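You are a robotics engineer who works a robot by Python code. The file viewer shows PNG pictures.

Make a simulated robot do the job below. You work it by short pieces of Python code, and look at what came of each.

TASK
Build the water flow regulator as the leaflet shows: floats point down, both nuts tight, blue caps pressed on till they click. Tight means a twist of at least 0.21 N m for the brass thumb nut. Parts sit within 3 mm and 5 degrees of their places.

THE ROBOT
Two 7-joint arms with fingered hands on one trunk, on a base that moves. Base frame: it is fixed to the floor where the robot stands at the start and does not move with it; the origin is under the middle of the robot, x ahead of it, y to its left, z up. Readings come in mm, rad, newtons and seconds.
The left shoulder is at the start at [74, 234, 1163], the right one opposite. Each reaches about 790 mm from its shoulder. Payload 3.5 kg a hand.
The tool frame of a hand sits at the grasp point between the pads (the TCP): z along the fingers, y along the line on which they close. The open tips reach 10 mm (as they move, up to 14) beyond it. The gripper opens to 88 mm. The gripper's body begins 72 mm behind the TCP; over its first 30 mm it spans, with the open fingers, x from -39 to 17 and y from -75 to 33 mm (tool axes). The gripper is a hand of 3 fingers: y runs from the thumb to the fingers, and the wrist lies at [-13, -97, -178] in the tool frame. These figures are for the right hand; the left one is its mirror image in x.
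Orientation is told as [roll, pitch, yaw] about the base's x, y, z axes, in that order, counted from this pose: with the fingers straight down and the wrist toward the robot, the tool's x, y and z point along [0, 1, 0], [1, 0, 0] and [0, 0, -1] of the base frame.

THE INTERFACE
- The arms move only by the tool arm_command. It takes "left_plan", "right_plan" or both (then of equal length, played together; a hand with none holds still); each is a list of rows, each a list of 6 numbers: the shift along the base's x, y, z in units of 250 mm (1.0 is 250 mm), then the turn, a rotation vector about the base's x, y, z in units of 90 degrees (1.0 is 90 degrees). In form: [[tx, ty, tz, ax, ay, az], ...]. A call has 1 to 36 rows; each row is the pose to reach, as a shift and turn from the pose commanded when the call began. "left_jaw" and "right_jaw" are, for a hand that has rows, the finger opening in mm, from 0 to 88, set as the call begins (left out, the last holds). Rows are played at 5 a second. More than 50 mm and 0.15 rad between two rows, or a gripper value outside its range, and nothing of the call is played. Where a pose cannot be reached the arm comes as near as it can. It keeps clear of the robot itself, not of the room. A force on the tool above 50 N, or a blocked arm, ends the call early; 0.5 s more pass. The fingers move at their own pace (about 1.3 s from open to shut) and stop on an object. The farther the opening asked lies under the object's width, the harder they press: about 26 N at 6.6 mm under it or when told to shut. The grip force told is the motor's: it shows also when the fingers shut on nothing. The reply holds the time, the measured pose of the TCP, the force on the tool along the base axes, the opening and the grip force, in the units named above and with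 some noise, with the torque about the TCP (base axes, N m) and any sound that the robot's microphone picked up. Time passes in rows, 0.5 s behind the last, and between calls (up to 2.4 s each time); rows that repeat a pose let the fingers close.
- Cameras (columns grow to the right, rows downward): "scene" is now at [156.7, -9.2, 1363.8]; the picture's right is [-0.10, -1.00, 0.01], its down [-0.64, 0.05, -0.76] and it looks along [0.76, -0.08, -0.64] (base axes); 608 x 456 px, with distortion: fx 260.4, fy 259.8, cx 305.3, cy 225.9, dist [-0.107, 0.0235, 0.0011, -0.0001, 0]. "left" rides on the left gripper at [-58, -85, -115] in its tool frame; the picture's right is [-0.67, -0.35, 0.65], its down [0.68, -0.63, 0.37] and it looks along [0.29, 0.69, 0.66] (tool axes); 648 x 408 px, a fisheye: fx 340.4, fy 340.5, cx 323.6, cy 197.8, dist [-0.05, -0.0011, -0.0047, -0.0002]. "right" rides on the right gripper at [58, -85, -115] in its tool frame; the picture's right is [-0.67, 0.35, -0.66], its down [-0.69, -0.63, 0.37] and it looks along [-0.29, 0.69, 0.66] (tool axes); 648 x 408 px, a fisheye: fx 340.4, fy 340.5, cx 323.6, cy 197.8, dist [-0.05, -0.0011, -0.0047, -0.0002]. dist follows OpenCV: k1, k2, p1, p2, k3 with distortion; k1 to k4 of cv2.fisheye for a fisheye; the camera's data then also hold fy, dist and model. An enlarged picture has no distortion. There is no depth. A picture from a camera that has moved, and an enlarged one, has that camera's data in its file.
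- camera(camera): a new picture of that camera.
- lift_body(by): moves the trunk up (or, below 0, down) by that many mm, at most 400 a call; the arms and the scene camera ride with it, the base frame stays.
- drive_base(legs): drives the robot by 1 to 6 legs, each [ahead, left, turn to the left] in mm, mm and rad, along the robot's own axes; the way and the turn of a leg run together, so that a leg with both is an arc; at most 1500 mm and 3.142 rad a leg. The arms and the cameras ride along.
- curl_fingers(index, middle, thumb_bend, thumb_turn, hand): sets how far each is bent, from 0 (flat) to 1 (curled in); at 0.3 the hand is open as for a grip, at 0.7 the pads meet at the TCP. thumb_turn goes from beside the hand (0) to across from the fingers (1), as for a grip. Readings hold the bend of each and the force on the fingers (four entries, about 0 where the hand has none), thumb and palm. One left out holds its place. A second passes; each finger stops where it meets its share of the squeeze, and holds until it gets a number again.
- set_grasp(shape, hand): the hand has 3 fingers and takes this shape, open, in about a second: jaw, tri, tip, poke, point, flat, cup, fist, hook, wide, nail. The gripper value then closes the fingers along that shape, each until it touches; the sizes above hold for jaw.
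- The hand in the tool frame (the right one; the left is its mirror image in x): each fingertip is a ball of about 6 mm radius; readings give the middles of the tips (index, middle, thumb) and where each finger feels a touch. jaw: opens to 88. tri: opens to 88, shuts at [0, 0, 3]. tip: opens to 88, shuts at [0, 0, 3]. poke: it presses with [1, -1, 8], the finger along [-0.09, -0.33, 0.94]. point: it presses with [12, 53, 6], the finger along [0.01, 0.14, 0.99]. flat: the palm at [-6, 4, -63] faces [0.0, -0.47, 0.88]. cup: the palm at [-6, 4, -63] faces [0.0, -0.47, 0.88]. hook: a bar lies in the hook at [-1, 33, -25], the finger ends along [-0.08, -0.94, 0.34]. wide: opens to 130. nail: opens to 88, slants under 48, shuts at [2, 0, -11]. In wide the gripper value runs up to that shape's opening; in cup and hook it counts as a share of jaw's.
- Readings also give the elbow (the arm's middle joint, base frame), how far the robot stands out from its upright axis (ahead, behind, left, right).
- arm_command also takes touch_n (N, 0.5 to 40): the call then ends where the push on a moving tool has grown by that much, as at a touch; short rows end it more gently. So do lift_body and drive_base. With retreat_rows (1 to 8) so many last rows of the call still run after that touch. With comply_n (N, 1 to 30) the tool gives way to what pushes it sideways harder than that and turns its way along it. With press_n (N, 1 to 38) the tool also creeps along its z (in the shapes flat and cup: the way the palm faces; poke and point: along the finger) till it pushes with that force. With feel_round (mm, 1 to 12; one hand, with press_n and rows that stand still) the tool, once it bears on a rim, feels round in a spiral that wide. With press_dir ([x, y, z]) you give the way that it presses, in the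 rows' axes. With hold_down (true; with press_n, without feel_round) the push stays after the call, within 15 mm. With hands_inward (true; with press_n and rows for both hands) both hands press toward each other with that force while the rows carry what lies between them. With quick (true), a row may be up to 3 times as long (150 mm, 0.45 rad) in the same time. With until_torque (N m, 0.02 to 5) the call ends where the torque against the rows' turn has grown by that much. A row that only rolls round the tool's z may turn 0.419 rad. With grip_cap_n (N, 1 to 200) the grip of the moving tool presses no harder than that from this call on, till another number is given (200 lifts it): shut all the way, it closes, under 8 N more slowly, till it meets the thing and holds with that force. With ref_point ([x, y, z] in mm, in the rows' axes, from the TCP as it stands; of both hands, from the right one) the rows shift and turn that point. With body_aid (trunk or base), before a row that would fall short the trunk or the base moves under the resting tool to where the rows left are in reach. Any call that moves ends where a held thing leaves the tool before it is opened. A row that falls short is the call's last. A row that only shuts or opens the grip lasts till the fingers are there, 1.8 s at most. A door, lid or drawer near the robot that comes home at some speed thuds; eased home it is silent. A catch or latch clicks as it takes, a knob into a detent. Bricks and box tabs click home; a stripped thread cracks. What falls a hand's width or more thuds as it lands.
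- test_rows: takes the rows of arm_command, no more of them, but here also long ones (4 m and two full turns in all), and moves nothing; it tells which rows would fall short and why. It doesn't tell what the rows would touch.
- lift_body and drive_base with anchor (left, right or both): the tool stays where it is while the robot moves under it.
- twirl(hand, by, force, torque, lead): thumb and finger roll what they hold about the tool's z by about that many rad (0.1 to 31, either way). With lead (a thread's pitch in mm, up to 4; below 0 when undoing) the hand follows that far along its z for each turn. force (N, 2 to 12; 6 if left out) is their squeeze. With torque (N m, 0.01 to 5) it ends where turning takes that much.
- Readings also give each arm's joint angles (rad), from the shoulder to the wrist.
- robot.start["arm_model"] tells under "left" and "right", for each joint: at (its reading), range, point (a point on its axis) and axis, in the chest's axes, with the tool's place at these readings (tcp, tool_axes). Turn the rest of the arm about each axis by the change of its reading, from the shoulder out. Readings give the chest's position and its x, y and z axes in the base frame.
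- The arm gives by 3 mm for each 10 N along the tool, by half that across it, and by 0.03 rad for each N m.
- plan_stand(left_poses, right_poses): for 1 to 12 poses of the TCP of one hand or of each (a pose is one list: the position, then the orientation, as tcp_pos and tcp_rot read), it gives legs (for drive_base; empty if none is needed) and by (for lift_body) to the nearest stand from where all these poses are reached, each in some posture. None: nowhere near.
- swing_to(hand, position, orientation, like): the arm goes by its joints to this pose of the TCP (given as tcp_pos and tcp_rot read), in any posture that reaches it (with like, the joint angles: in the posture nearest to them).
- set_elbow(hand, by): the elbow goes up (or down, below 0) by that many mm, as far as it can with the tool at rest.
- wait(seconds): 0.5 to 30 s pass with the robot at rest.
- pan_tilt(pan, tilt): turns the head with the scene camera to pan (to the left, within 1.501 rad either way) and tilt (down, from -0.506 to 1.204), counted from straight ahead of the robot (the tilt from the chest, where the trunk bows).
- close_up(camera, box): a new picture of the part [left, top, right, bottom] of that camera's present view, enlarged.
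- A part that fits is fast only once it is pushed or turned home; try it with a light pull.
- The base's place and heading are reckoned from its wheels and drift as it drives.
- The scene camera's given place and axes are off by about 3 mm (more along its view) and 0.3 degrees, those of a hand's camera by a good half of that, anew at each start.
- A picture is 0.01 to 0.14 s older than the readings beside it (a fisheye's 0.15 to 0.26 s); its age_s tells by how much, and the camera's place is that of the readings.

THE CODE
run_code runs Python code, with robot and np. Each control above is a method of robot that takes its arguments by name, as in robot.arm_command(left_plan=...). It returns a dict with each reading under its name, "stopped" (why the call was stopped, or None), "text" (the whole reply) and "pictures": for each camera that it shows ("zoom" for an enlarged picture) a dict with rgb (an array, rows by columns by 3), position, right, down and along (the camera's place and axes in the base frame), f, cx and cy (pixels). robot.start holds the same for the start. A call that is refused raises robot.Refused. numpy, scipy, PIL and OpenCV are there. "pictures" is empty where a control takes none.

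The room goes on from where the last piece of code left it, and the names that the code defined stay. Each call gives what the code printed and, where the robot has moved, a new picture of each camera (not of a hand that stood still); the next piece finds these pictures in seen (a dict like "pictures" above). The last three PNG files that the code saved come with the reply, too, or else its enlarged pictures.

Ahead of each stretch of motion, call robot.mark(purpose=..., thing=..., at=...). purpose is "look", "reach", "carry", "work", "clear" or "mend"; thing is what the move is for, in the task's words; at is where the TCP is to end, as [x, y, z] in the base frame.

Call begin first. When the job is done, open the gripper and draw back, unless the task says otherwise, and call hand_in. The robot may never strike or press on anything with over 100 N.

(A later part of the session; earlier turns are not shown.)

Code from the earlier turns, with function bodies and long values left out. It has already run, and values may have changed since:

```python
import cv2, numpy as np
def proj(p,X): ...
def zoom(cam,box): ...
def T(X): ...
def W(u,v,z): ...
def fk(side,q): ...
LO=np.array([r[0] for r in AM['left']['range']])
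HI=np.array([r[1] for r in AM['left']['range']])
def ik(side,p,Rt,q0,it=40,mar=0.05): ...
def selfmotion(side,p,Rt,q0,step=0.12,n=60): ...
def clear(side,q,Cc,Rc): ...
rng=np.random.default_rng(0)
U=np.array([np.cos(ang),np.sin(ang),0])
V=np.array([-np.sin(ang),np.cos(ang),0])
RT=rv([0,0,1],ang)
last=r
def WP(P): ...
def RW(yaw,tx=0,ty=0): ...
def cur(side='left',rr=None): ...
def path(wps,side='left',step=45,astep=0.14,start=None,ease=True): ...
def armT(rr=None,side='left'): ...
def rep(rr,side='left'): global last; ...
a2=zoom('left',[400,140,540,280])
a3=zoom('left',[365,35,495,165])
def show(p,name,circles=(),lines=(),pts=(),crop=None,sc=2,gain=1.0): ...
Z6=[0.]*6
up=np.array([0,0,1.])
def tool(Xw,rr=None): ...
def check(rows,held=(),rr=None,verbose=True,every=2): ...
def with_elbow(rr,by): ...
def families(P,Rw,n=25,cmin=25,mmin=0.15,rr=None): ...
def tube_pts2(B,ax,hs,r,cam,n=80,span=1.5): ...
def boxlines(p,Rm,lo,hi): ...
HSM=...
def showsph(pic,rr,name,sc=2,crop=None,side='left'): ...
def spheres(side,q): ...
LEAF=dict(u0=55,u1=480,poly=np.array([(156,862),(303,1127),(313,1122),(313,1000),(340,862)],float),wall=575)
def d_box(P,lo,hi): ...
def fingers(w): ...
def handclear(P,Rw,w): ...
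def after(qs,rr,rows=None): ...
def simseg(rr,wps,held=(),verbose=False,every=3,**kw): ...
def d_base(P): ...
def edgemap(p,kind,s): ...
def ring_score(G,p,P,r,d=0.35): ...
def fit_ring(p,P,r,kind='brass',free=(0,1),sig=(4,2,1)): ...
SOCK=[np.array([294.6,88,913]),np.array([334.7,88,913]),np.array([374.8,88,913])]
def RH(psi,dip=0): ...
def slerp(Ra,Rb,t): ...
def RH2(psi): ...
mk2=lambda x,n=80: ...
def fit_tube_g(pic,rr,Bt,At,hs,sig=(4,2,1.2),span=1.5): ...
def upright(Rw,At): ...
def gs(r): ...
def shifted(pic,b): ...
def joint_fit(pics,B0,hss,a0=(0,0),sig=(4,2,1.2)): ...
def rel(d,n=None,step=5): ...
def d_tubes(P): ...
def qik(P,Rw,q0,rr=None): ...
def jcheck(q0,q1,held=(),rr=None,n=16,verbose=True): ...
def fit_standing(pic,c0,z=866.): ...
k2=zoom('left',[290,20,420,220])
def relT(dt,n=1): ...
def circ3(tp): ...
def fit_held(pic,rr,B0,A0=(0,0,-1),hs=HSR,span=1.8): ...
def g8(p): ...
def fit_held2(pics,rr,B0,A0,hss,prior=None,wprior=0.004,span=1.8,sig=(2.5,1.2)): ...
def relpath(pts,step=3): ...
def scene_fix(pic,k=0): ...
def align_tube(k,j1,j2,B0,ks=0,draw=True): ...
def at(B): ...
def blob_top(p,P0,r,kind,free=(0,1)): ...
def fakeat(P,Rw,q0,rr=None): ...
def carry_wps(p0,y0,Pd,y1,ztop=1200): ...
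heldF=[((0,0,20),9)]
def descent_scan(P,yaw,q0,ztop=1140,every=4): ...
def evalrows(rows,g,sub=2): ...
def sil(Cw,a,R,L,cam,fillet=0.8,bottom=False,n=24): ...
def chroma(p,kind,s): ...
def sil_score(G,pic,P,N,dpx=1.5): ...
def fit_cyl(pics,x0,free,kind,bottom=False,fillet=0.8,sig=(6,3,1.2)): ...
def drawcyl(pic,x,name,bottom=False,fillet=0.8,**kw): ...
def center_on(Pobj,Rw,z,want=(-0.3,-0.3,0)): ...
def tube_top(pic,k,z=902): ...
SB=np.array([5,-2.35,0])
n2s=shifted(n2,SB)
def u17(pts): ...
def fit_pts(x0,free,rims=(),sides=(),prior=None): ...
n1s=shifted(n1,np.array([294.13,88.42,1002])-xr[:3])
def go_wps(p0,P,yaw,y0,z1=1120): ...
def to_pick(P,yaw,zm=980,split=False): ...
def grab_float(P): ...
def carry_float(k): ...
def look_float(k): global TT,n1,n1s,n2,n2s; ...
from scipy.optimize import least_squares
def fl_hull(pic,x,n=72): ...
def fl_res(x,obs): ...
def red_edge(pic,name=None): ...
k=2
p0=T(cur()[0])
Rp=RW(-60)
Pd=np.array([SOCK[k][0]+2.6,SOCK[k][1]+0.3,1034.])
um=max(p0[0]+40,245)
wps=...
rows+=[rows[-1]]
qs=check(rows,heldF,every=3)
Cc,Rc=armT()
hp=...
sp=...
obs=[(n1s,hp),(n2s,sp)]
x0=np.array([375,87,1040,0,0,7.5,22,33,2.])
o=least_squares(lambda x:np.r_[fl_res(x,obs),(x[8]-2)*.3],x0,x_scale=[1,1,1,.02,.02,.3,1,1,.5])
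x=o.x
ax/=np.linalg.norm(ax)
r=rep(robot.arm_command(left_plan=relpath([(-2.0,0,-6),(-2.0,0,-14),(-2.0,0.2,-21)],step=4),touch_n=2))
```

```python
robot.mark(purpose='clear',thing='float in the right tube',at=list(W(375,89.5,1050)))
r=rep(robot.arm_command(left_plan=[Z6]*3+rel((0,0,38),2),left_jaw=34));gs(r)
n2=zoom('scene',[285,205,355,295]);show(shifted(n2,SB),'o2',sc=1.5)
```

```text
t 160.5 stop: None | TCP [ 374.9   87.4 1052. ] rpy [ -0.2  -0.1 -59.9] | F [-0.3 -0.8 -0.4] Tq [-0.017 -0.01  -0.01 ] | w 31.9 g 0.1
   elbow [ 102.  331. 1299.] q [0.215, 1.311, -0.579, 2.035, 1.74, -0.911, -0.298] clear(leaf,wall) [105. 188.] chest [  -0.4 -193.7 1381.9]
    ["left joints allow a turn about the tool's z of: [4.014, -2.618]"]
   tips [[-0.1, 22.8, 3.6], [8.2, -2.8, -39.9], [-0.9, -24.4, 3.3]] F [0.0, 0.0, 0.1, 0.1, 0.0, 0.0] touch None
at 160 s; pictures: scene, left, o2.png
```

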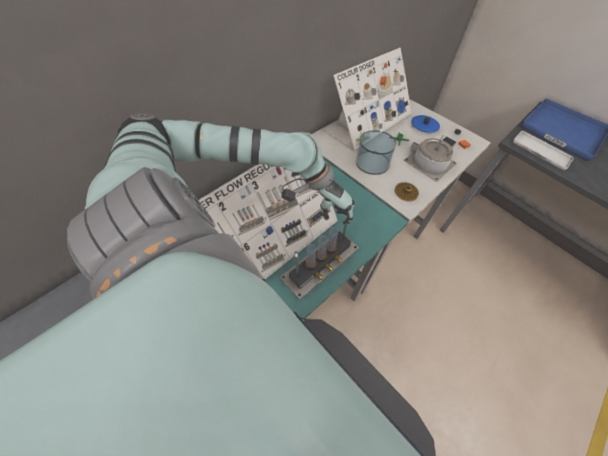

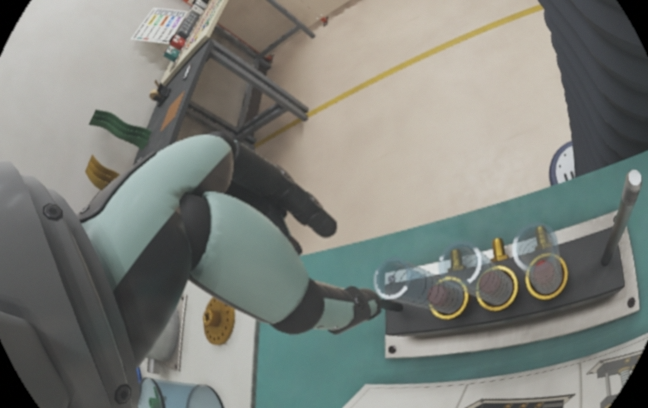

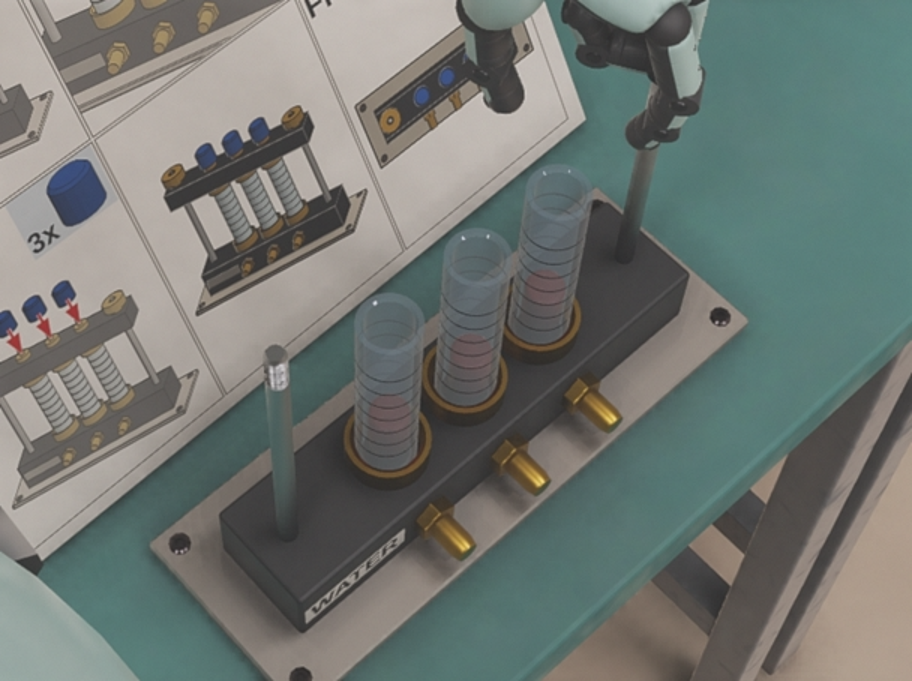

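```python
def allpics():
    out=[]
    for k,v in list(globals().items()):
        if isinstance(v,dict):
            if 'rgb' in v: out.append((k,v))
            else:
                vv=v.get('pictures',v)
                if isinstance(vv,dict):
                    for kk,w in vv.items():
                        if isinstance(w,dict) and 'rgb' in w: out.append((k+'.'+str(kk),w))
    return out
Xb=W(316,476,905)
for k,p in allpics():
    try:
        d=Xb-np.array(p['position']);z=d@np.array(p['along'])
        if z<=0: continue
        q=np.atleast_2d(proj(p,Xb))[0];h,w_=p['rgb'].shape[:2]
        if 0<q[0]<w_ and 0<q[1]<h: print(k,p['rgb'].shape,T(p['position']).round(0),'f',round(p['f']),'px/mm',round(p['f']/np.linalg.norm(d),2),q.round(0))
    except Exception as e: print(k,e)
z1=zoom('scene',[235,165,335,285]);show(z1,'o1',sc=2)
print(LO,HI,LEAF,HSM)
```

```text
seen.scene (456, 608, 3) [  66. -140. 1581.] f 260 px/mm 0.27 [243. 185.]
S.scene (456, 608, 3) [-836. -219. 1364.] f 260 px/mm 0.18 [279. 126.]
sc (456, 608, 3) [-836. -219. 1364.] f 260 px/mm 0.18 [279. 126.]
z1 (454, 608, 3) [-836. -219. 1364.] f 1843 px/mm 1.3 [434. 170.]
z2 (454, 608, 3) [-836. -219. 1364.] f 1103 px/mm 0.78 [162. 263.]
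z3 (648, 648, 3) [-607. -261. 1255.] f 978 px/mm 0.79 [189. 112.]
st.scene (456, 608, 3) [-836. -219. 1364.] f 260 px/mm 0.18 [279. 126.]
z8 (648, 648, 3) [-734.  -38. 1225.] f 1850 px/mm 1.53 [345.  63.]
P2.scene (456, 608, 3) [-899. -258. 1612.] f 260 px/mm 0.16 [283. 201.]
P2.right (408, 648, 3) [-606. -262. 1483.] f 340 px/mm 0.26 [303.  31.]
P2.left (408, 648, 3) [-734.  -36. 1453.] f 340 px/mm 0.26 [332.  34.]
y2 (648, 648, 3) [-734.  -36. 1453.] f 1538 px/mm 1.19 [251. 241.]
y3 (648, 648, 3) [-606. -262. 1483.] f 1218 px/mm 0.93 [225. 176.]
x1 (454, 608, 3) [-203. -187. 1578.] f 1266 px/mm 1.17 [305. 184.]
x4 (648, 648, 3) [  97. -147. 1457.] f 888 px/mm 1.03 [220. 502.]
x5 (454, 608, 3) [-203. -187. 1578.] f 666 px/mm 0.62 [111.  49.]
P4.scene (456, 608, 3) [  71. -141. 1578.] f 260 px/mm 0.28 [242. 184.]
P5.scene (456, 608, 3) [  64. -140. 1578.] f 260 px/mm 0.28 [244. 184.]
P5.left (408, 648, 3) [  -8.  371. 1318.] f 340 px/mm 0.64 [427. 154.]
a2 (648, 648, 3) [  -8.  371. 1318.] f 1169 px/mm 2.18 [102. 115.]
a3 (648, 648, 3) [  -8.  371. 1318.] f 1285 px/mm 2.4 [248. 598.]
a5 (648, 648, 3) [  -8.  371. 1318.] f 246 px/mm 0.46 [198. 495.]
a6 (454, 608, 3) [  64. -140. 1578.] f 415 px/mm 0.44 [458. 236.]
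P6.scene (456, 608, 3) [  64. -140. 1578.] f 260 px/mm 0.28 [244. 184.]
P6.left (408, 648, 3) [ -28.  351. 1122.] f 340 px/mm 0.8 [275. 157.]
P7.scene (456, 608, 3) [  65. -140. 1579.] f 260 px/mm 0.28 [243. 184.]
e1_ (454, 608, 3) [  65. -140. 1579.] f 950 px/mm 1.0 [172. 304.]
P8.scene (456, 608, 3) [  65. -140. 1580.] f 260 px/mm 0.27 [244. 185.]
h3_ (648, 648, 3) [ 576.   68. 1026.] f 918 px/mm 1.84 [ 65. 615.]
i1 (648, 648, 3) [272. -41. 878.] f 919 px/mm 1.77 [635. 472.]
i1s (648, 648, 3) [271. -40. 878.] f 919 px/mm 1.77 [634. 471.]
k2 (648, 648, 3) [  43.  396. 1124.] f 959 px/mm 2.67 [285. 371.]
L14 (408, 648, 3) [  40.  388. 1255.] f 340 px/mm 0.75 [341. 297.]
[-1.152 -0.401 -2.566  0.035 -2.862 -2.862 -3.002] [2.967 2.566 2.566 2.513 2.862 2.862 3.002] {'u0': 55, 'u1': 480, 'poly': array([[ 156.,  862.],
       [ 303., 1127.],
       [ 313., 1122.],
       [ 313., 1000.],
       [ 340.,  862.]]), 'wall': 575} [((13, -97, -178), 44), ((13, -70, -142), 36), ((13, -54, -121), 36), ((-63, -97, -127), 20), ((-38, -82, -125), 10), ((5, -30, -92), 22), ((3, -5, -75), 20), ((3, 18, -66), 19), ((0, -35, -62), 17), ((np.float64(40.0), np.float64(-50.0), np.float64(-116.0)), 11), ((np.float64(34.84345884812358), np.float64(-62.69616144951742), np.float64(-106.47787891286194)), 11), ((np.float64(21.343458848123582), np.float64(-70.54282075197531), np.float64(-100.59288443601852)), 11), ((np.float64(4.6565411518764215), np.float64(-70.54282075197531), np.float64(-100.59288443601851)), 11), ((np.float64(-8.843458848123579), np.float64(-62.69616144951742), np.float64(-106.47787891286194)), 11), ((np.float64(-14.0), np.float64(-50.0), np.float64(-116.0)), 11), ((np.float64(-8.843458848123586), np.float64(-37.30383855048258), np.float64(-125.52212108713806)), 11), ((np.float64(4.656541151876416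), np.float64(-29.457179248024683), np.float64(-131.40711556398148)), 11), ((np.float64(21.343458848123575), np.float64(-29.45717924802468), np.float64(-131.40711556398148)), 11), ((np.float64(34.843458848123575), np.float64(-37.303838550482574), np.float64(-125.52212108713806)), 11)]
at 160 s; pictures: o1.png
```

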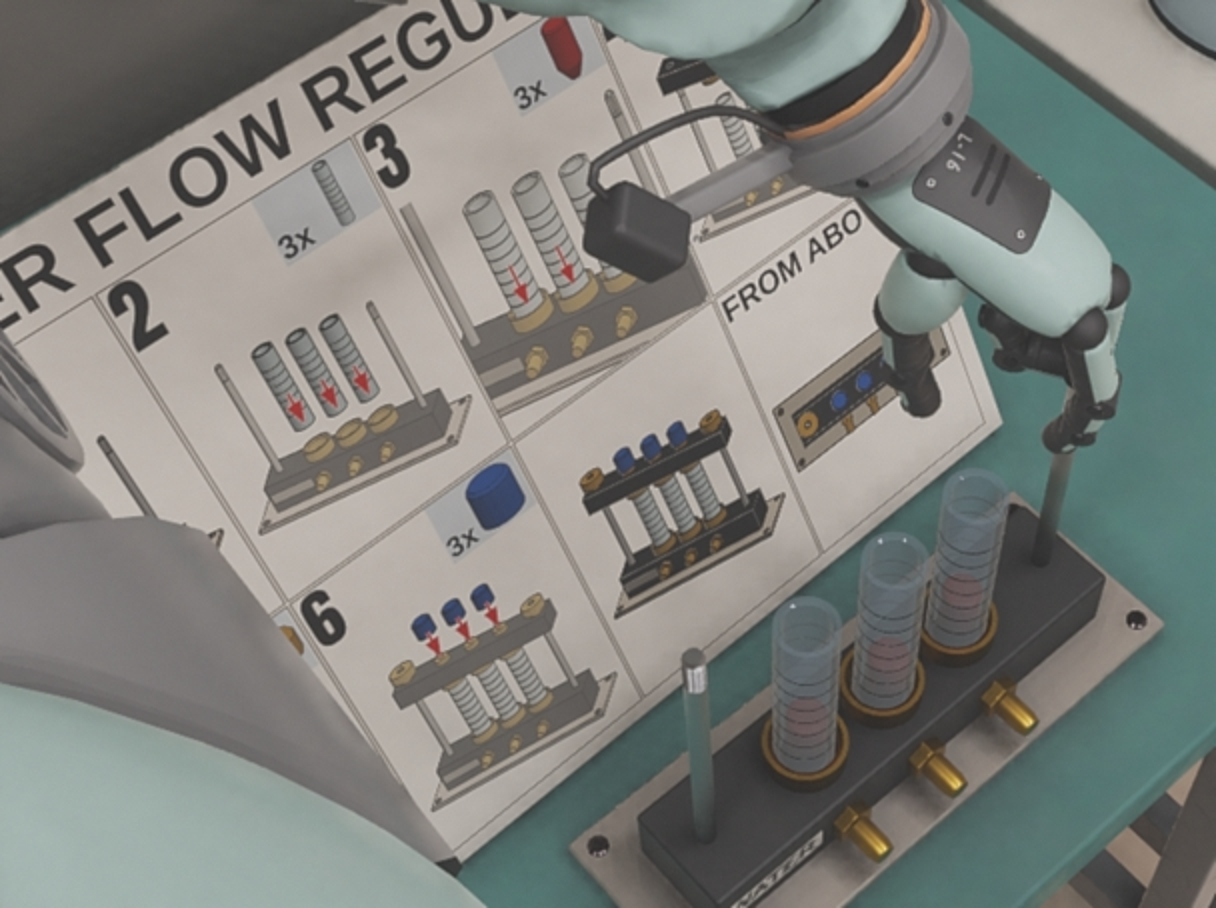

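```python
def blk_lines(c,ang=0,zt=905,th=22,L=209,Wd=34):
    ca,sa=np.cos(ang),np.sin(ang);P=lambda a,b,z:np.array([c[0]+a*ca-b*sa,c[1]+a*sa+b*ca,z])
    cs=[(-L/2,-Wd/2),(L/2,-Wd/2),(L/2,Wd/2),(-L/2,Wd/2),(-L/2,-Wd/2)]
    return [[P(a,b,zt) for a,b in cs],[P(a,b,zt-th) for a,b in cs]]
for p,nm in ((k2,'o1'),(a3,'o2')):
    show(p,nm,sc=2,gain=1.3)
show(a2,'o3',sc=2,gain=1.3)
```

```text
at 160 s; pictures: o1.png, o2.png, o3.png
```

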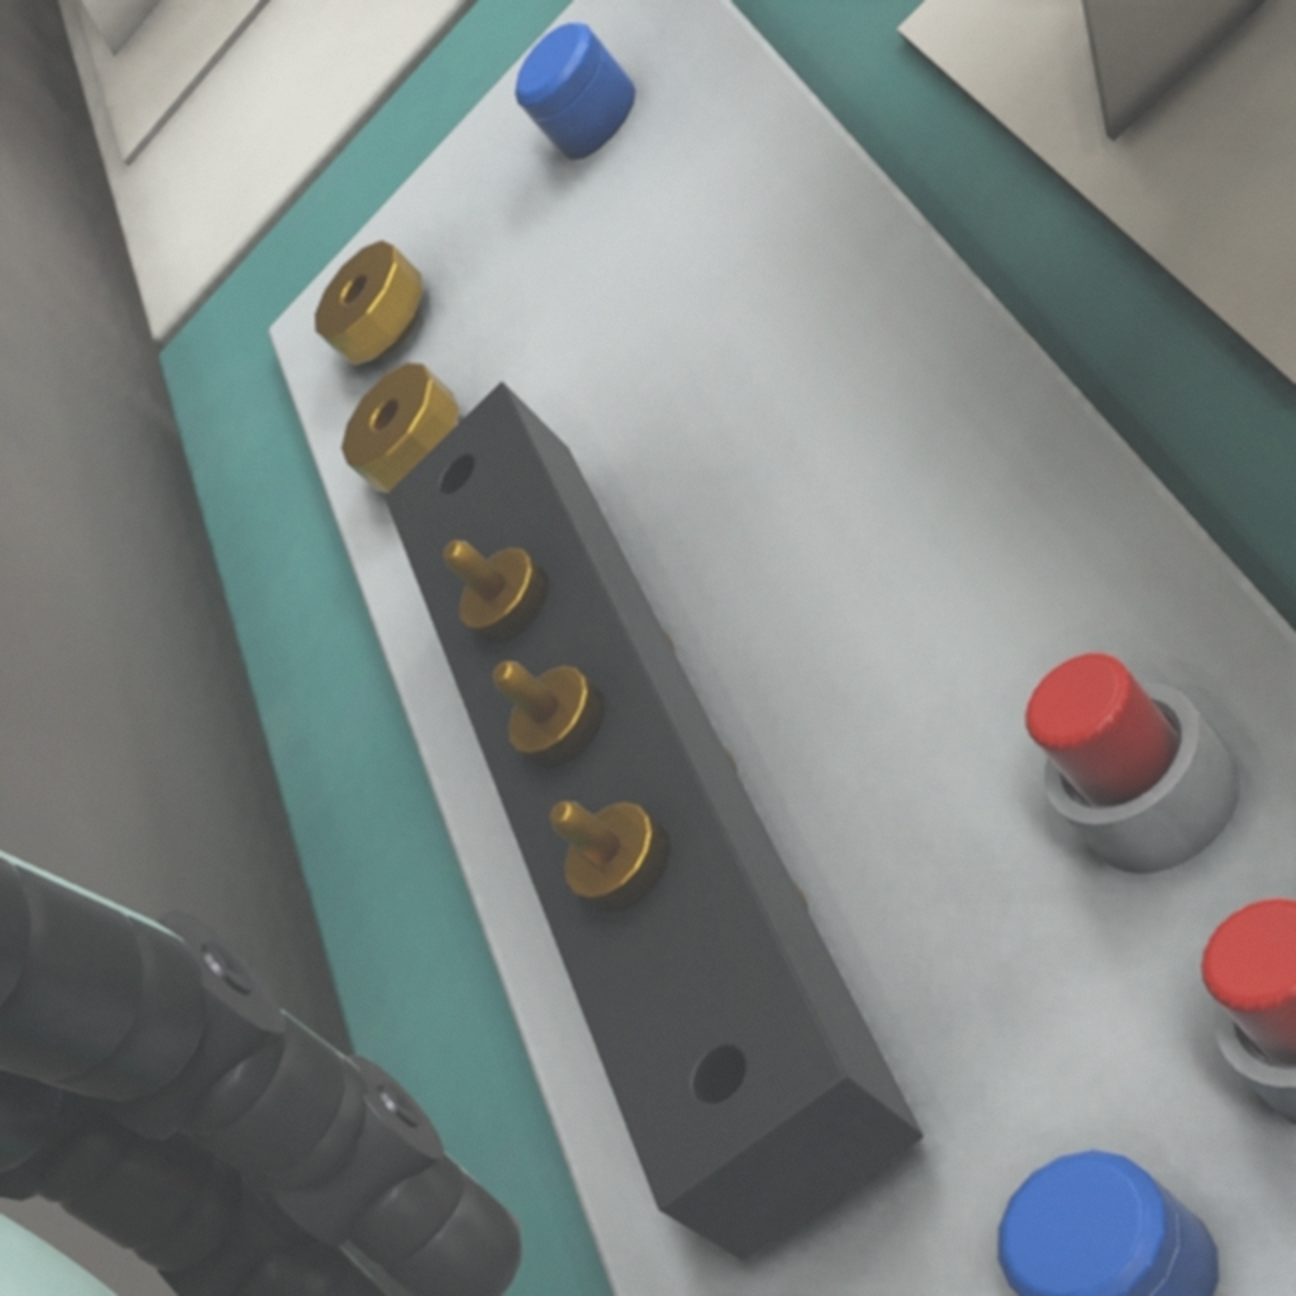

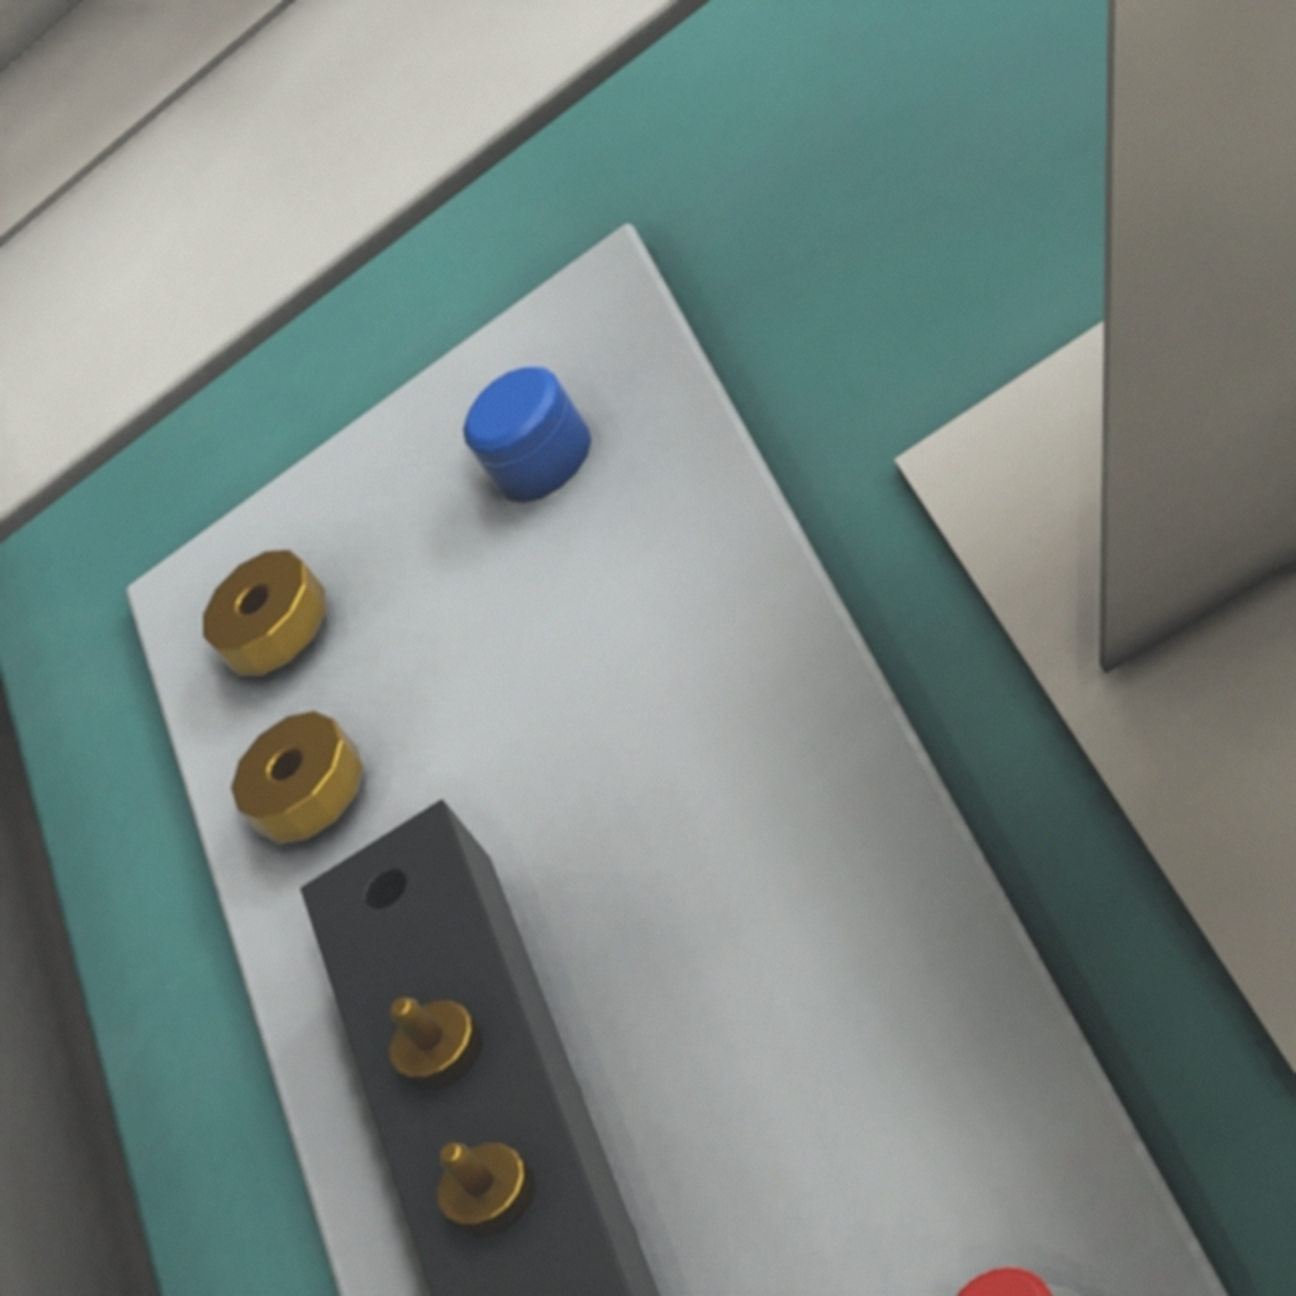

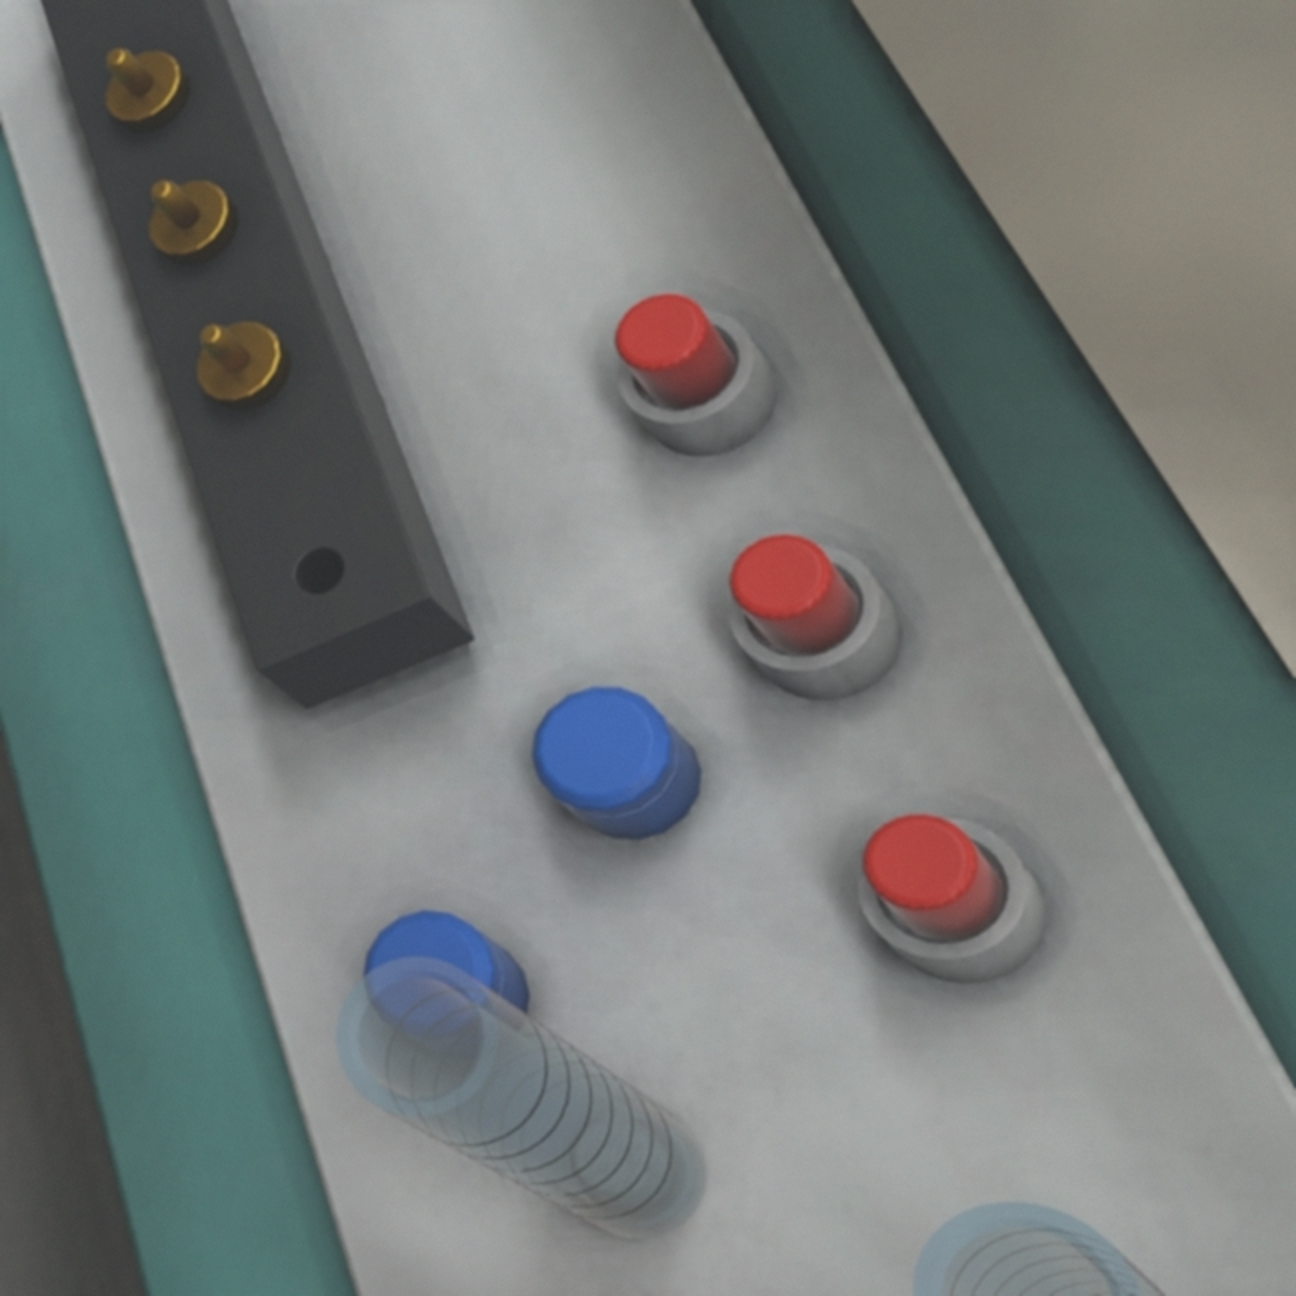

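```python
def blkpt(x,name):
    u,v,a,zt,th,L,Wd,hs,hc=x[:9]
    k=name[0]
    if k=='c': s=name[1:];p=(L/2*(1 if s[0]=='+' else -1),Wd/2*(1 if s[1]=='+' else -1),0 if s[2]=='t' else -th)
    elif k=='h': p=(90*(1 if name[1]=='+' else -1),0,0)
    elif k=='s': p=(40*(int(name[1])-1),0,hs)
    elif k=='k': p=(40*(int(name[1])-1),0,hc)
    return W(u+p[0]*np.cos(a)-p[1]*np.sin(a),v+p[0]*np.sin(a)+p[1]*np.cos(a),zt+p[2])
O_k2={'c+-t':(502,382),'c++t':(386,492),'c--t':(848,1078),'c-+t':(661,1208),'c+-b':(568,447),'c--b':(922,1136),'c-+b':(744,1259),'h+':(457,473),'h-':(720,1073),'s2':(456,549),'s1':(505,671),'s0':(565,811),'k2':(495,588),'k1':(548,709),'k0':(609,850)}
O_a3={'c+-t':(442,800),'c++t':(301,889),'c+-b':(492,861),'h+':(386,888),'s2':(402,1005),'s1':(452,1152),'k2':(431,1039),'k1':(482,1184)}
O_a2={'c--t':(427,596),'c-+t':(260,670),'c--b':(473,637),'c-+b':(308,707),'h-':(320,570),'s2':(119,57),'s1':(163,189),'s0':(211,334),'k2':(143,86),'k1':(189,217),'k0':(239,361)}
def bres(x):
    out=[]
    for pic,Ob,sh in ((k2,O_k2,np.zeros(3)),(a3,O_a3,x[9:12]),(a2,O_a2,x[9:12])):
        for n,q in Ob.items():
            X=blkpt(x,n)+sh;out+=list((np.atleast_2d(proj(pic,X))[0]-((np.array(q)+.5)/2-.5))*np.linalg.norm(X-pic['position'])/pic['f'])
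    return np.r_[out,x[9:12]*0.15]
o=least_squares(bres,[316,476,0,905,22,209,34,18,5,0,0,0.]);print(o.x.round(2),o.fun.std().round(2),np.abs(o.fun).max().round(2))
BX=o.x.copy()
```

```text
[321.45 475.48  -0.01 903.96  23.57 208.82  35.01  18.66   5.9    1.43
   2.37  -5.56] 0.27 0.83
at 160 s; pictures: none, as the robot has not moved
```

```python
def driven(du,rr=None,dz=0,dv=0):
    rr=rr or last;g=dict(rr);d=U*du+up*dz+V*dv
    g['chest position']=np.array(rr['chest position'])+d;g['left_tcp_pos']=np.array(rr['left_tcp_pos'])+d;return g
def fam_scan(P,Rw,rr,n=14,every=None,cmin=15):
    Cc,Rc=armT(rr);p=Rc.T@(np.array(P,float)-Cc);Rt=Rc.T@RT.T@Rw;fam=[]
    for k in range(n):
        q=ik('left',p,Rt,rng.uniform(LO+.1,HI-.1),80)
        if q is None or any(np.abs(np.array(f)-q).max(1).min()<0.15 for f in fam):continue
        fam.append(selfmotion('left',p,Rt,q))
    out=[]
    for f in fam:
        cl=np.array([clear('left',q,Cc,Rc) for q in f]);mg=np.array([np.minimum(q-LO,HI-q).min() for q in f])
        sc_=np.minimum(cl.min(1),60)+40*np.minimum(mg,0.35);i=np.argmax(sc_);q=f[i]
        ok=(cl.min(1)>cmin)&(mg>0.25)
        ez=[(Cc+Rc@fk('left',f[j])[2][3])[2] for j in np.where(ok)[0]]
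        if cl[i].min()>0: out.append((q,(Cc+Rc@fk('left',q)[2][3]),cl[i],mg[i],(min(ez),max(ez)) if ez else None))
    return out
import time;t0=time.time()
for du in (0,70,140):
    for yaw,tx in ((90,0),(90,10),(90,-10),(-90,-20),(-90,20)):
        Rw=RW(yaw,tx);wr=RT.T@Rw@np.array([13,-97,-178])
        print('du',du,'yaw',yaw,'tx',tx,'wrist off',wr.round(0))
        if abs(wr[1])>100: continue
        for q,e,c,m,ez in fam_scan((320,476,892),Rw,driven(du)): print('    ',q.round(2),e.round(0),c.round(0),round(m,2),None if ez is None else np.round(ez))
print(time.time()-t0)
```

```text
du 0 yaw 90 tx 0 wrist off [-13. -97. 178.]
     [ 0.62  1.29 -1.65  1.12 -2.49  0.84 -1.12] [ 156.  317. 1306.] [13. 56.] 0.38 None
     [ 0.61  1.29 -1.64  1.12  1.1  -0.84  2.47] [ 156.  317. 1306.] [13. 56.] 0.54 None
du 0 yaw 90 tx 10 wrist off [-13. -65. 192.]
     [ 0.65  1.3  -1.71  1.02  1.46 -0.66  2.06] [ 160.  317. 1312.] [38. 49.] 0.85 [1234. 1327.]
     [ 0.66  1.29 -1.73  1.02 -2.01  0.65 -1.42] [ 161.  317. 1312.] [38. 49.] 0.84 [1251. 1326.]
du 0 yaw 90 tx -10 wrist off [ -13. -126.  158.]
du 0 yaw -90 tx -20 wrist off [ 13. 152. 134.]
du 0 yaw -90 tx 20 wrist off [ 13.  30. 200.]
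du 70 yaw 90 tx 0 wrist off [-13. -97. 178.]
     [ 0.31  1.41 -1.35  1.34  0.89 -0.89  2.59] [ 167.  337. 1317.] [18. 56.] 0.42 [1284. 1333.]
     [ 0.65  1.4  -1.89  1.33 -2.65  0.75 -0.76] [ 209.  330. 1335.] [17. 56.] 0.21 None
du 70 yaw 90 tx 10 wrist off [-13. -65. 192.]
     [ 0.39  1.44 -1.48  1.25 -2.29  0.64 -1.23] [ 175.  338. 1328.] [45. 49.] 0.57 [1269. 1348.]
     [ 0.4   1.44 -1.49  1.25  1.18 -0.64  2.24] [ 176.  338. 1328.] [45. 49.] 0.76 [1232. 1347.]
du 70 yaw 90 tx -10 wrist off [ -13. -126.  158.]
du 70 yaw -90 tx -20 wrist off [ 13. 152. 134.]
du 70 yaw -90 tx 20 wrist off [ 13.  30. 200.]
     [ 0.26  0.91  0.25  0.39  1.53 -1.71 -2.04] [ 201.  285. 1219.] [25. 25.] 0.36 [1210. 1247.]
     [ 0.52  1.14 -1.73  0.4  -0.67  1.32  0.08] [ 222.  300. 1259.] [56. 25.] 0.37 [1220. 1261.]
     [ 0.61  0.79  2.18  0.4   1.58  1.7  -0.31] [ 251.  266. 1226.] [24. 25.] 0.36 [1214. 1229.]
du 140 yaw 90 tx 0 wrist off [-13. -97. 178.]
     [ 0.88  1.38 -2.45  1.46  0.52 -0.64 -2.95] [ 300.  325. 1352.] [17. 56.] 0.05 None
     [-0.08  1.46 -1.01  1.47  0.71 -0.89  2.65] [ 178.  344. 1324.] [20. 56.] 0.35 [1296. 1331.]
du 140 yaw 90 tx 10 wrist off [-13. -65. 192.]
     [ 0.31  1.54 -1.58  1.39  0.89 -0.51  2.51] [ 221.  345. 1350.] [48. 49.] 0.49 [1236. 1357.]
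     [ 0.28  1.54 -1.54  1.39 -2.51  0.52 -0.92] [ 218.  345. 1349.] [48. 49.] 0.36 [1300. 1357.]
     [ 0.27  1.54 -1.53  1.39  0.9  -0.53  2.49] [ 217.  345. 1349.] [48. 49.] 0.51 [1241. 1356.]
du 140 yaw 90 tx -10 wrist off [ -13. -126.  158.]
du 140 yaw -90 tx -20 wrist off [ 13. 152. 134.]
du 140 yaw -90 tx 20 wrist off [ 13.  30. 200.]
     [ 0.7   0.76  2.45  0.77  1.35  1.69 -0.64] [ 341.  253. 1227.] [21. 25.] 0.12 None
     [-0.1   1.15 -0.31  0.77 -1.78  1.43  0.28] [ 183.  319. 1249.] [57. 25.] 0.73 [1208. 1307.]
     [-0.05  1.22 -0.54  0.77  2.35 -1.34 -2.1 ] [ 190.  325. 1264.] [68. 25.] 0.51 [1203. 1281.]
11.38191032409668
at 160 s; pictures: none, as the robot has not moved
```

```python
RB=RW(90,10)
p0=T(cur()[0])
wps=[(p0+[-3,6,45],RW(-55)),((360,160,1165),RW(-25,2)),((338,290,1205),RW(25,5)),((322,420,1170),RW(70,8)),((320,470,1090),RW(88,10)),((320,476,1000),RB)]
g=simseg(last,wps,verbose=True,every=2)
g=simseg(g,[((320,476,892),RB)],verbose=True,every=1)
heldB=[(RB.T@RT@np.array([a,0,-b]),c) for a in (-90,-45,0,45,90) for b,c in ((0,22),(12,18))]
g=simseg(g,[((320,476,1020),RB)],held=heldB,verbose=True,every=1)
g=simseg(g,[((320,470,1110),RB),((322,400,1195),RB),((328,280,1200),RB),((334,150,1150),RB),((334,90,1110),RB),((334,88,1075),RB)],held=heldB,verbose=True,every=2)
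g=simseg(g,[((334,88,1012),RB)],verbose=True,every=1)
```

```text
0 [ 373.   91. 1075.] elb [  99.  336. 1316.] [ 0.22  1.37 -0.55  2.09  1.75 -0.9  -0.23] leaf,wall,rod,held [123. 183.  63.  35.] lim 0.43
2 [ 366.  117. 1135.] elb [  77.  347. 1391.] [ 0.14  1.62 -0.42  2.23  1.7  -0.78  0.1 ] leaf,wall,rod,held [153. 172. 118.  86.] lim 0.29
4 [ 361.  154. 1162.] elb [  64.  334. 1474.] [-0.01  1.91 -0.34  2.27  1.59 -0.56  0.4 ] leaf,wall,rod,held [141. 185. 152. 124.] lim 0.24
6 [ 354.  191. 1181.] elb [  61.  302. 1543.] [ 0.02  2.18 -0.48  2.3   1.41 -0.37  0.78] leaf,wall,rod,held [129. 217. 187. 103.] lim 0.21
8 [ 347.  231. 1196.] elb [  51.  284. 1571.] [ 0.1   2.29 -0.61  2.3   1.35 -0.38  1.07] leaf,wall,rod,held [113. 235. 226.  78.] lim 0.22
10 [ 340.  272. 1205.] elb [  46.  273. 1584.] [ 0.13  2.35 -0.67  2.25  1.38 -0.44  1.29] leaf,wall,rod,held [103. 246. 260.  62.] lim 0.21
12 [ 334.  315. 1205.] elb [  48.  272. 1585.] [ 0.1   2.36 -0.7   2.18  1.43 -0.52  1.48] leaf,wall,rod,held [105. 226. 284.  56.] lim 0.2
14 [ 327.  360. 1196.] elb [  56.  279. 1576.] [ 0.03  2.33 -0.68  2.07  1.51 -0.63  1.63] leaf,wall,rod,held [104. 175. 307.  65.] lim 0.24
16 [ 322.  405. 1180.] elb [  64.  295. 1553.] [-0.06  2.23 -0.63  1.92  1.61 -0.77  1.76] leaf,wall,rod,held [108. 125. 332.  87.] lim 0.33
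18 [ 320.  448. 1145.] elb [  63.  326. 1495.] [-0.15  2.01 -0.48  1.71  1.67 -1.02  1.92] leaf,wall,rod,held [115.  79. 342. 116.] lim 0.55
20 [ 319.  475. 1066.] elb [  59.  349. 1391.] [-0.04  1.65 -0.47  1.5   1.5  -1.26  2.03] leaf,wall,rod,held [102.  51. 331. 141.] lim 0.92
22 [ 319.  478. 1002.] elb [  66.  344. 1334.] [ 0.03  1.46 -0.53  1.36  1.35 -1.23  2.02] leaf,wall,rod,held [ 73.  48. 310. 141.] lim 0.98
rows 23 worst leaf,wall,rod/held,limit [73.3  47.77 34.89  0.2 ]
0 [319. 478. 984.] elb [  69.  341. 1319.] [ 0.04  1.41 -0.55  1.32  1.31 -1.21  2.01] leaf,wall,rod,held [ 69.  48. 305. 138.] lim 0.99
1 [319. 478. 948.] elb [  76.  333. 1291.] [ 0.08  1.31 -0.58  1.22  1.23 -1.17  1.98] leaf,wall,rod,held [ 57.  48. 290. 130.] lim 1.03
2 [319. 478. 912.] elb [  87.  321. 1263.] [ 0.12  1.2  -0.61  1.09  1.16 -1.1   1.93] leaf,wall,rod,held [ 38.  48. 271. 124.] lim 1.05
3 [319. 478. 894.] elb [  94.  313. 1250.] [ 0.15  1.15 -0.62  1.01  1.13 -1.06  1.89] leaf,wall,rod,held [ 27.  48. 261. 120.] lim 0.97
rows 4 worst leaf,wall,rod/held,limit [ 26.78  47.73 120.23   0.97]
0 [319. 478. 915.] elb [  86.  322. 1266.] [ 0.12  1.21 -0.6   1.1   1.17 -1.11  1.93] leaf,wall,rod,held [ 41.  48. 273. 123.] lim 1.06
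1 [319. 478. 957.] elb [  74.  335. 1299.] [ 0.07  1.33 -0.57  1.25  1.25 -1.18  1.99] leaf,wall,rod,held [ 60.  48. 295. 131.] lim 1.02
2 [ 319.  478. 1000.] elb [  66.  344. 1333.] [ 0.03  1.45 -0.53  1.36  1.34 -1.23  2.02] leaf,wall,rod,held [ 73.  48. 309. 139.] lim 0.98
3 [ 319.  478. 1021.] elb [  63.  347. 1350.] [ 0.01  1.51 -0.51  1.41  1.4  -1.25  2.03] leaf,wall,rod,held [ 80.  48. 316. 143.] lim 0.97
rows 4 worst leaf,wall,rod/held,limit [ 40.6   47.65 123.17   0.97]
0 [ 319.  478. 1044.] elb [  61.  348. 1369.] [-0.01  1.57 -0.49  1.45  1.45 -1.26  2.04] leaf,wall,rod,held [ 90.  48. 325. 142.] lim 0.96
2 [ 319.  466. 1131.] elb [  59.  340. 1455.] [-0.1   1.86 -0.42  1.6   1.69 -1.25  2.05] leaf,wall,rod,held [126.  59. 342. 131.] lim 0.71
4 [ 321.  408. 1195.] elb [  68.  304. 1539.] [-0.1   2.17 -0.45  1.83  1.88 -1.19  2.15] leaf,wall,rod,held [123. 117. 342.  95.] lim 0.4
6 [ 325.  320. 1201.] elb [  79.  290. 1557.] [-0.19  2.24 -0.24  2.07  1.9  -1.3   2.47] leaf,wall,rod,held [105. 206. 283.  46.] lim 0.33
8 [ 330.  233. 1191.] elb [ 126.  258. 1577.] [-0.5   2.4   0.13  2.21  1.94 -1.29  2.76] leaf,wall,rod,held [ 90. 261. 225.  70.] lim 0.17
10 [ 332.  183. 1168.] elb [ 171.  226. 1580.] [-0.71  2.55  0.32  2.25  1.92 -1.21  2.94] leaf,wall,rod,held [ 99. 293. 185. 101.] lim 0.02
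12 [ 332.  183. 1168.] elb [ 171.  226. 1580.] [-0.71  2.55  0.32  2.25  1.92 -1.21  2.94] leaf,wall,rod,held [ 99. 293. 185. 101.] lim 0.02
13 [ 332.  183. 1168.] elb [ 171.  226. 1580.] [-0.71  2.55  0.32  2.25  1.92 -1.21  2.94] leaf,wall,rod,held [ 99. 293. 185. 101.] lim 0.02
rows 14 worst leaf,wall,rod/held,limit [90.31 48.04 45.79  0.02]
0 [ 332.  183. 1152.] elb [ 181.  229. 1569.] [-0.79  2.55  0.36  2.23  1.87 -1.2   2.98] leaf,wall,rod,held [ 89. 290. 172.  96.] lim 0.02
1 [ 332.  183. 1152.] elb [ 181.  229. 1569.] [-0.79  2.55  0.36  2.23  1.87 -1.2   2.98] leaf,wall,rod,held [ 89. 290. 172.  96.] lim 0.02
rows 2 worst leaf,wall,rod/held,limit [ 89.4  290.2   96.3    0.02]
at 160 s; pictures: none, as the robot has not moved
```

```python
def sweep(P,Rw,q0,rr=None,every=3):
    Cc,Rc=armT(rr);p=Rc.T@(np.array(P,float)-Cc);Rt=Rc.T@RT.T@Rw
    fam=[]
    for k in range(16):
        q=ik('left',p,Rt,q0 if k==0 else rng.uniform(LO+.1,HI-.1),80)
        if q is None or q[5]*q0[5]<0 or any(np.abs(np.array(f)-q).max(1).min()<0.15 for f in fam):continue
        fam.append(selfmotion('left',p,Rt,q))
    for f in fam:
        print('  family');f.sort(key=lambda q:q[2])
        for q in f[::every]: print('    ',q.round(2),(Cc+Rc@fk('left',q)[2][3]).round(0),np.round(clear('left',q,Cc,Rc)),np.minimum(q-LO,HI-q).min().round(2))
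q0=np.array([0.15,1.15,-.62,1.01,1.13,-1.06,1.89])
for P in ((334,88,1012),(334,88,1075),(332,200,1170)):
    print(P,'yaw +90');sweep(P,RB,q0,every=5)
for P in ((334,88,1012),):
    print(P,'yaw -90');sweep(P,RW(-90,10),q0,every=5)
```

```text
(334, 88, 1012) yaw +90
  family
     [ 1.72  0.78 -2.48  2.14  1.52 -1.14 -2.67] [ 331.  153. 1460.] [104. 366.] 0.08
     [ 1.47  0.99 -2.15  2.15  1.56 -1.51 -2.68] [ 301.  220. 1413.] [104. 299.] 0.32
     [ 1.16  1.1  -1.77  2.16  1.61 -1.83 -2.68] [ 264.  259. 1359.] [104. 260.] 0.32
     [ 0.83  1.1  -1.38  2.16  1.66 -2.14 -2.66] [ 226.  276. 1302.] [104. 243.] 0.34
     [ 0.54  1.   -1.01  2.15  1.74 -2.49 -2.61] [ 186.  274. 1243.] [ 63. 245.] 0.36
  family
     [-0.02 -0.08 -0.03  2.12  0.58 -2.77  2.5 ] [  61.   21. 1082.] [104. 437.] 0.1
     [-0.01 -0.24  0.06  2.12  0.22 -2.5   2.14] [  62.  -23. 1089.] [104. 437.] 0.16
(334, 88, 1075) yaw +90
  family
     [ 1.89  0.92 -2.46  2.27  1.66 -1.23 -2.75] [ 306.  174. 1511.] [134. 345.] 0.11
     [ 1.62  1.11 -2.12  2.28  1.71 -1.59 -2.71] [ 283.  234. 1459.] [134. 285.] 0.23
     [ 1.31  1.2  -1.75  2.29  1.79 -1.91 -2.66] [ 258.  268. 1404.] [134. 251.] 0.23
     [ 0.99  1.19 -1.37  2.29  1.88 -2.22 -2.58] [ 233.  284. 1349.] [134. 235.] 0.23
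     [ 0.71  1.12 -1.04  2.28  2.03 -2.58 -2.44] [ 208.  286. 1294.] [112. 233.] 0.23
(332, 200, 1170) yaw +90
(334, 88, 1012) yaw -90
  family
     [ 1.63  1.18 -2.49  1.99  2.69 -0.25 -1.62] [ 262.  255. 1459.] [117. 264.] 0.07
     [ 1.52  1.27 -2.32  1.99  2.3  -0.34 -1.24] [ 243.  276. 1442.] [117. 243.] 0.25
     [ 1.28  1.36 -1.99  2.    2.05 -0.53 -0.97] [ 215.  300. 1413.] [117. 219.] 0.51
     [ 0.95  1.4  -1.58  2.01  1.93 -0.73 -0.82] [ 185.  316. 1376.] [117. 203.] 0.51
     [ 0.62  1.36 -1.15  2.    1.88 -0.95 -0.73] [ 156.  324. 1335.] [114. 195.] 0.51
     [ 0.32  1.23 -0.74  1.99  1.85 -1.23 -0.64] [ 126.  319. 1281.] [ 91. 200.] 0.52
     [ 0.12  0.99 -0.39  1.98  1.83 -1.6  -0.55] [  96.  292. 1214.] [ 32. 227.] 0.54
     [ 0.04  0.69 -0.12  1.97  1.83 -2.02 -0.45] [  77.  237. 1150.] [ 13. 282.] 0.54
     [ 0.03  0.4   0.09  1.97  1.9  -2.47 -0.32] [  76.  166. 1107.] [ 54. 353.] 0.39
at 160 s; pictures: none, as the robot has not moved
```

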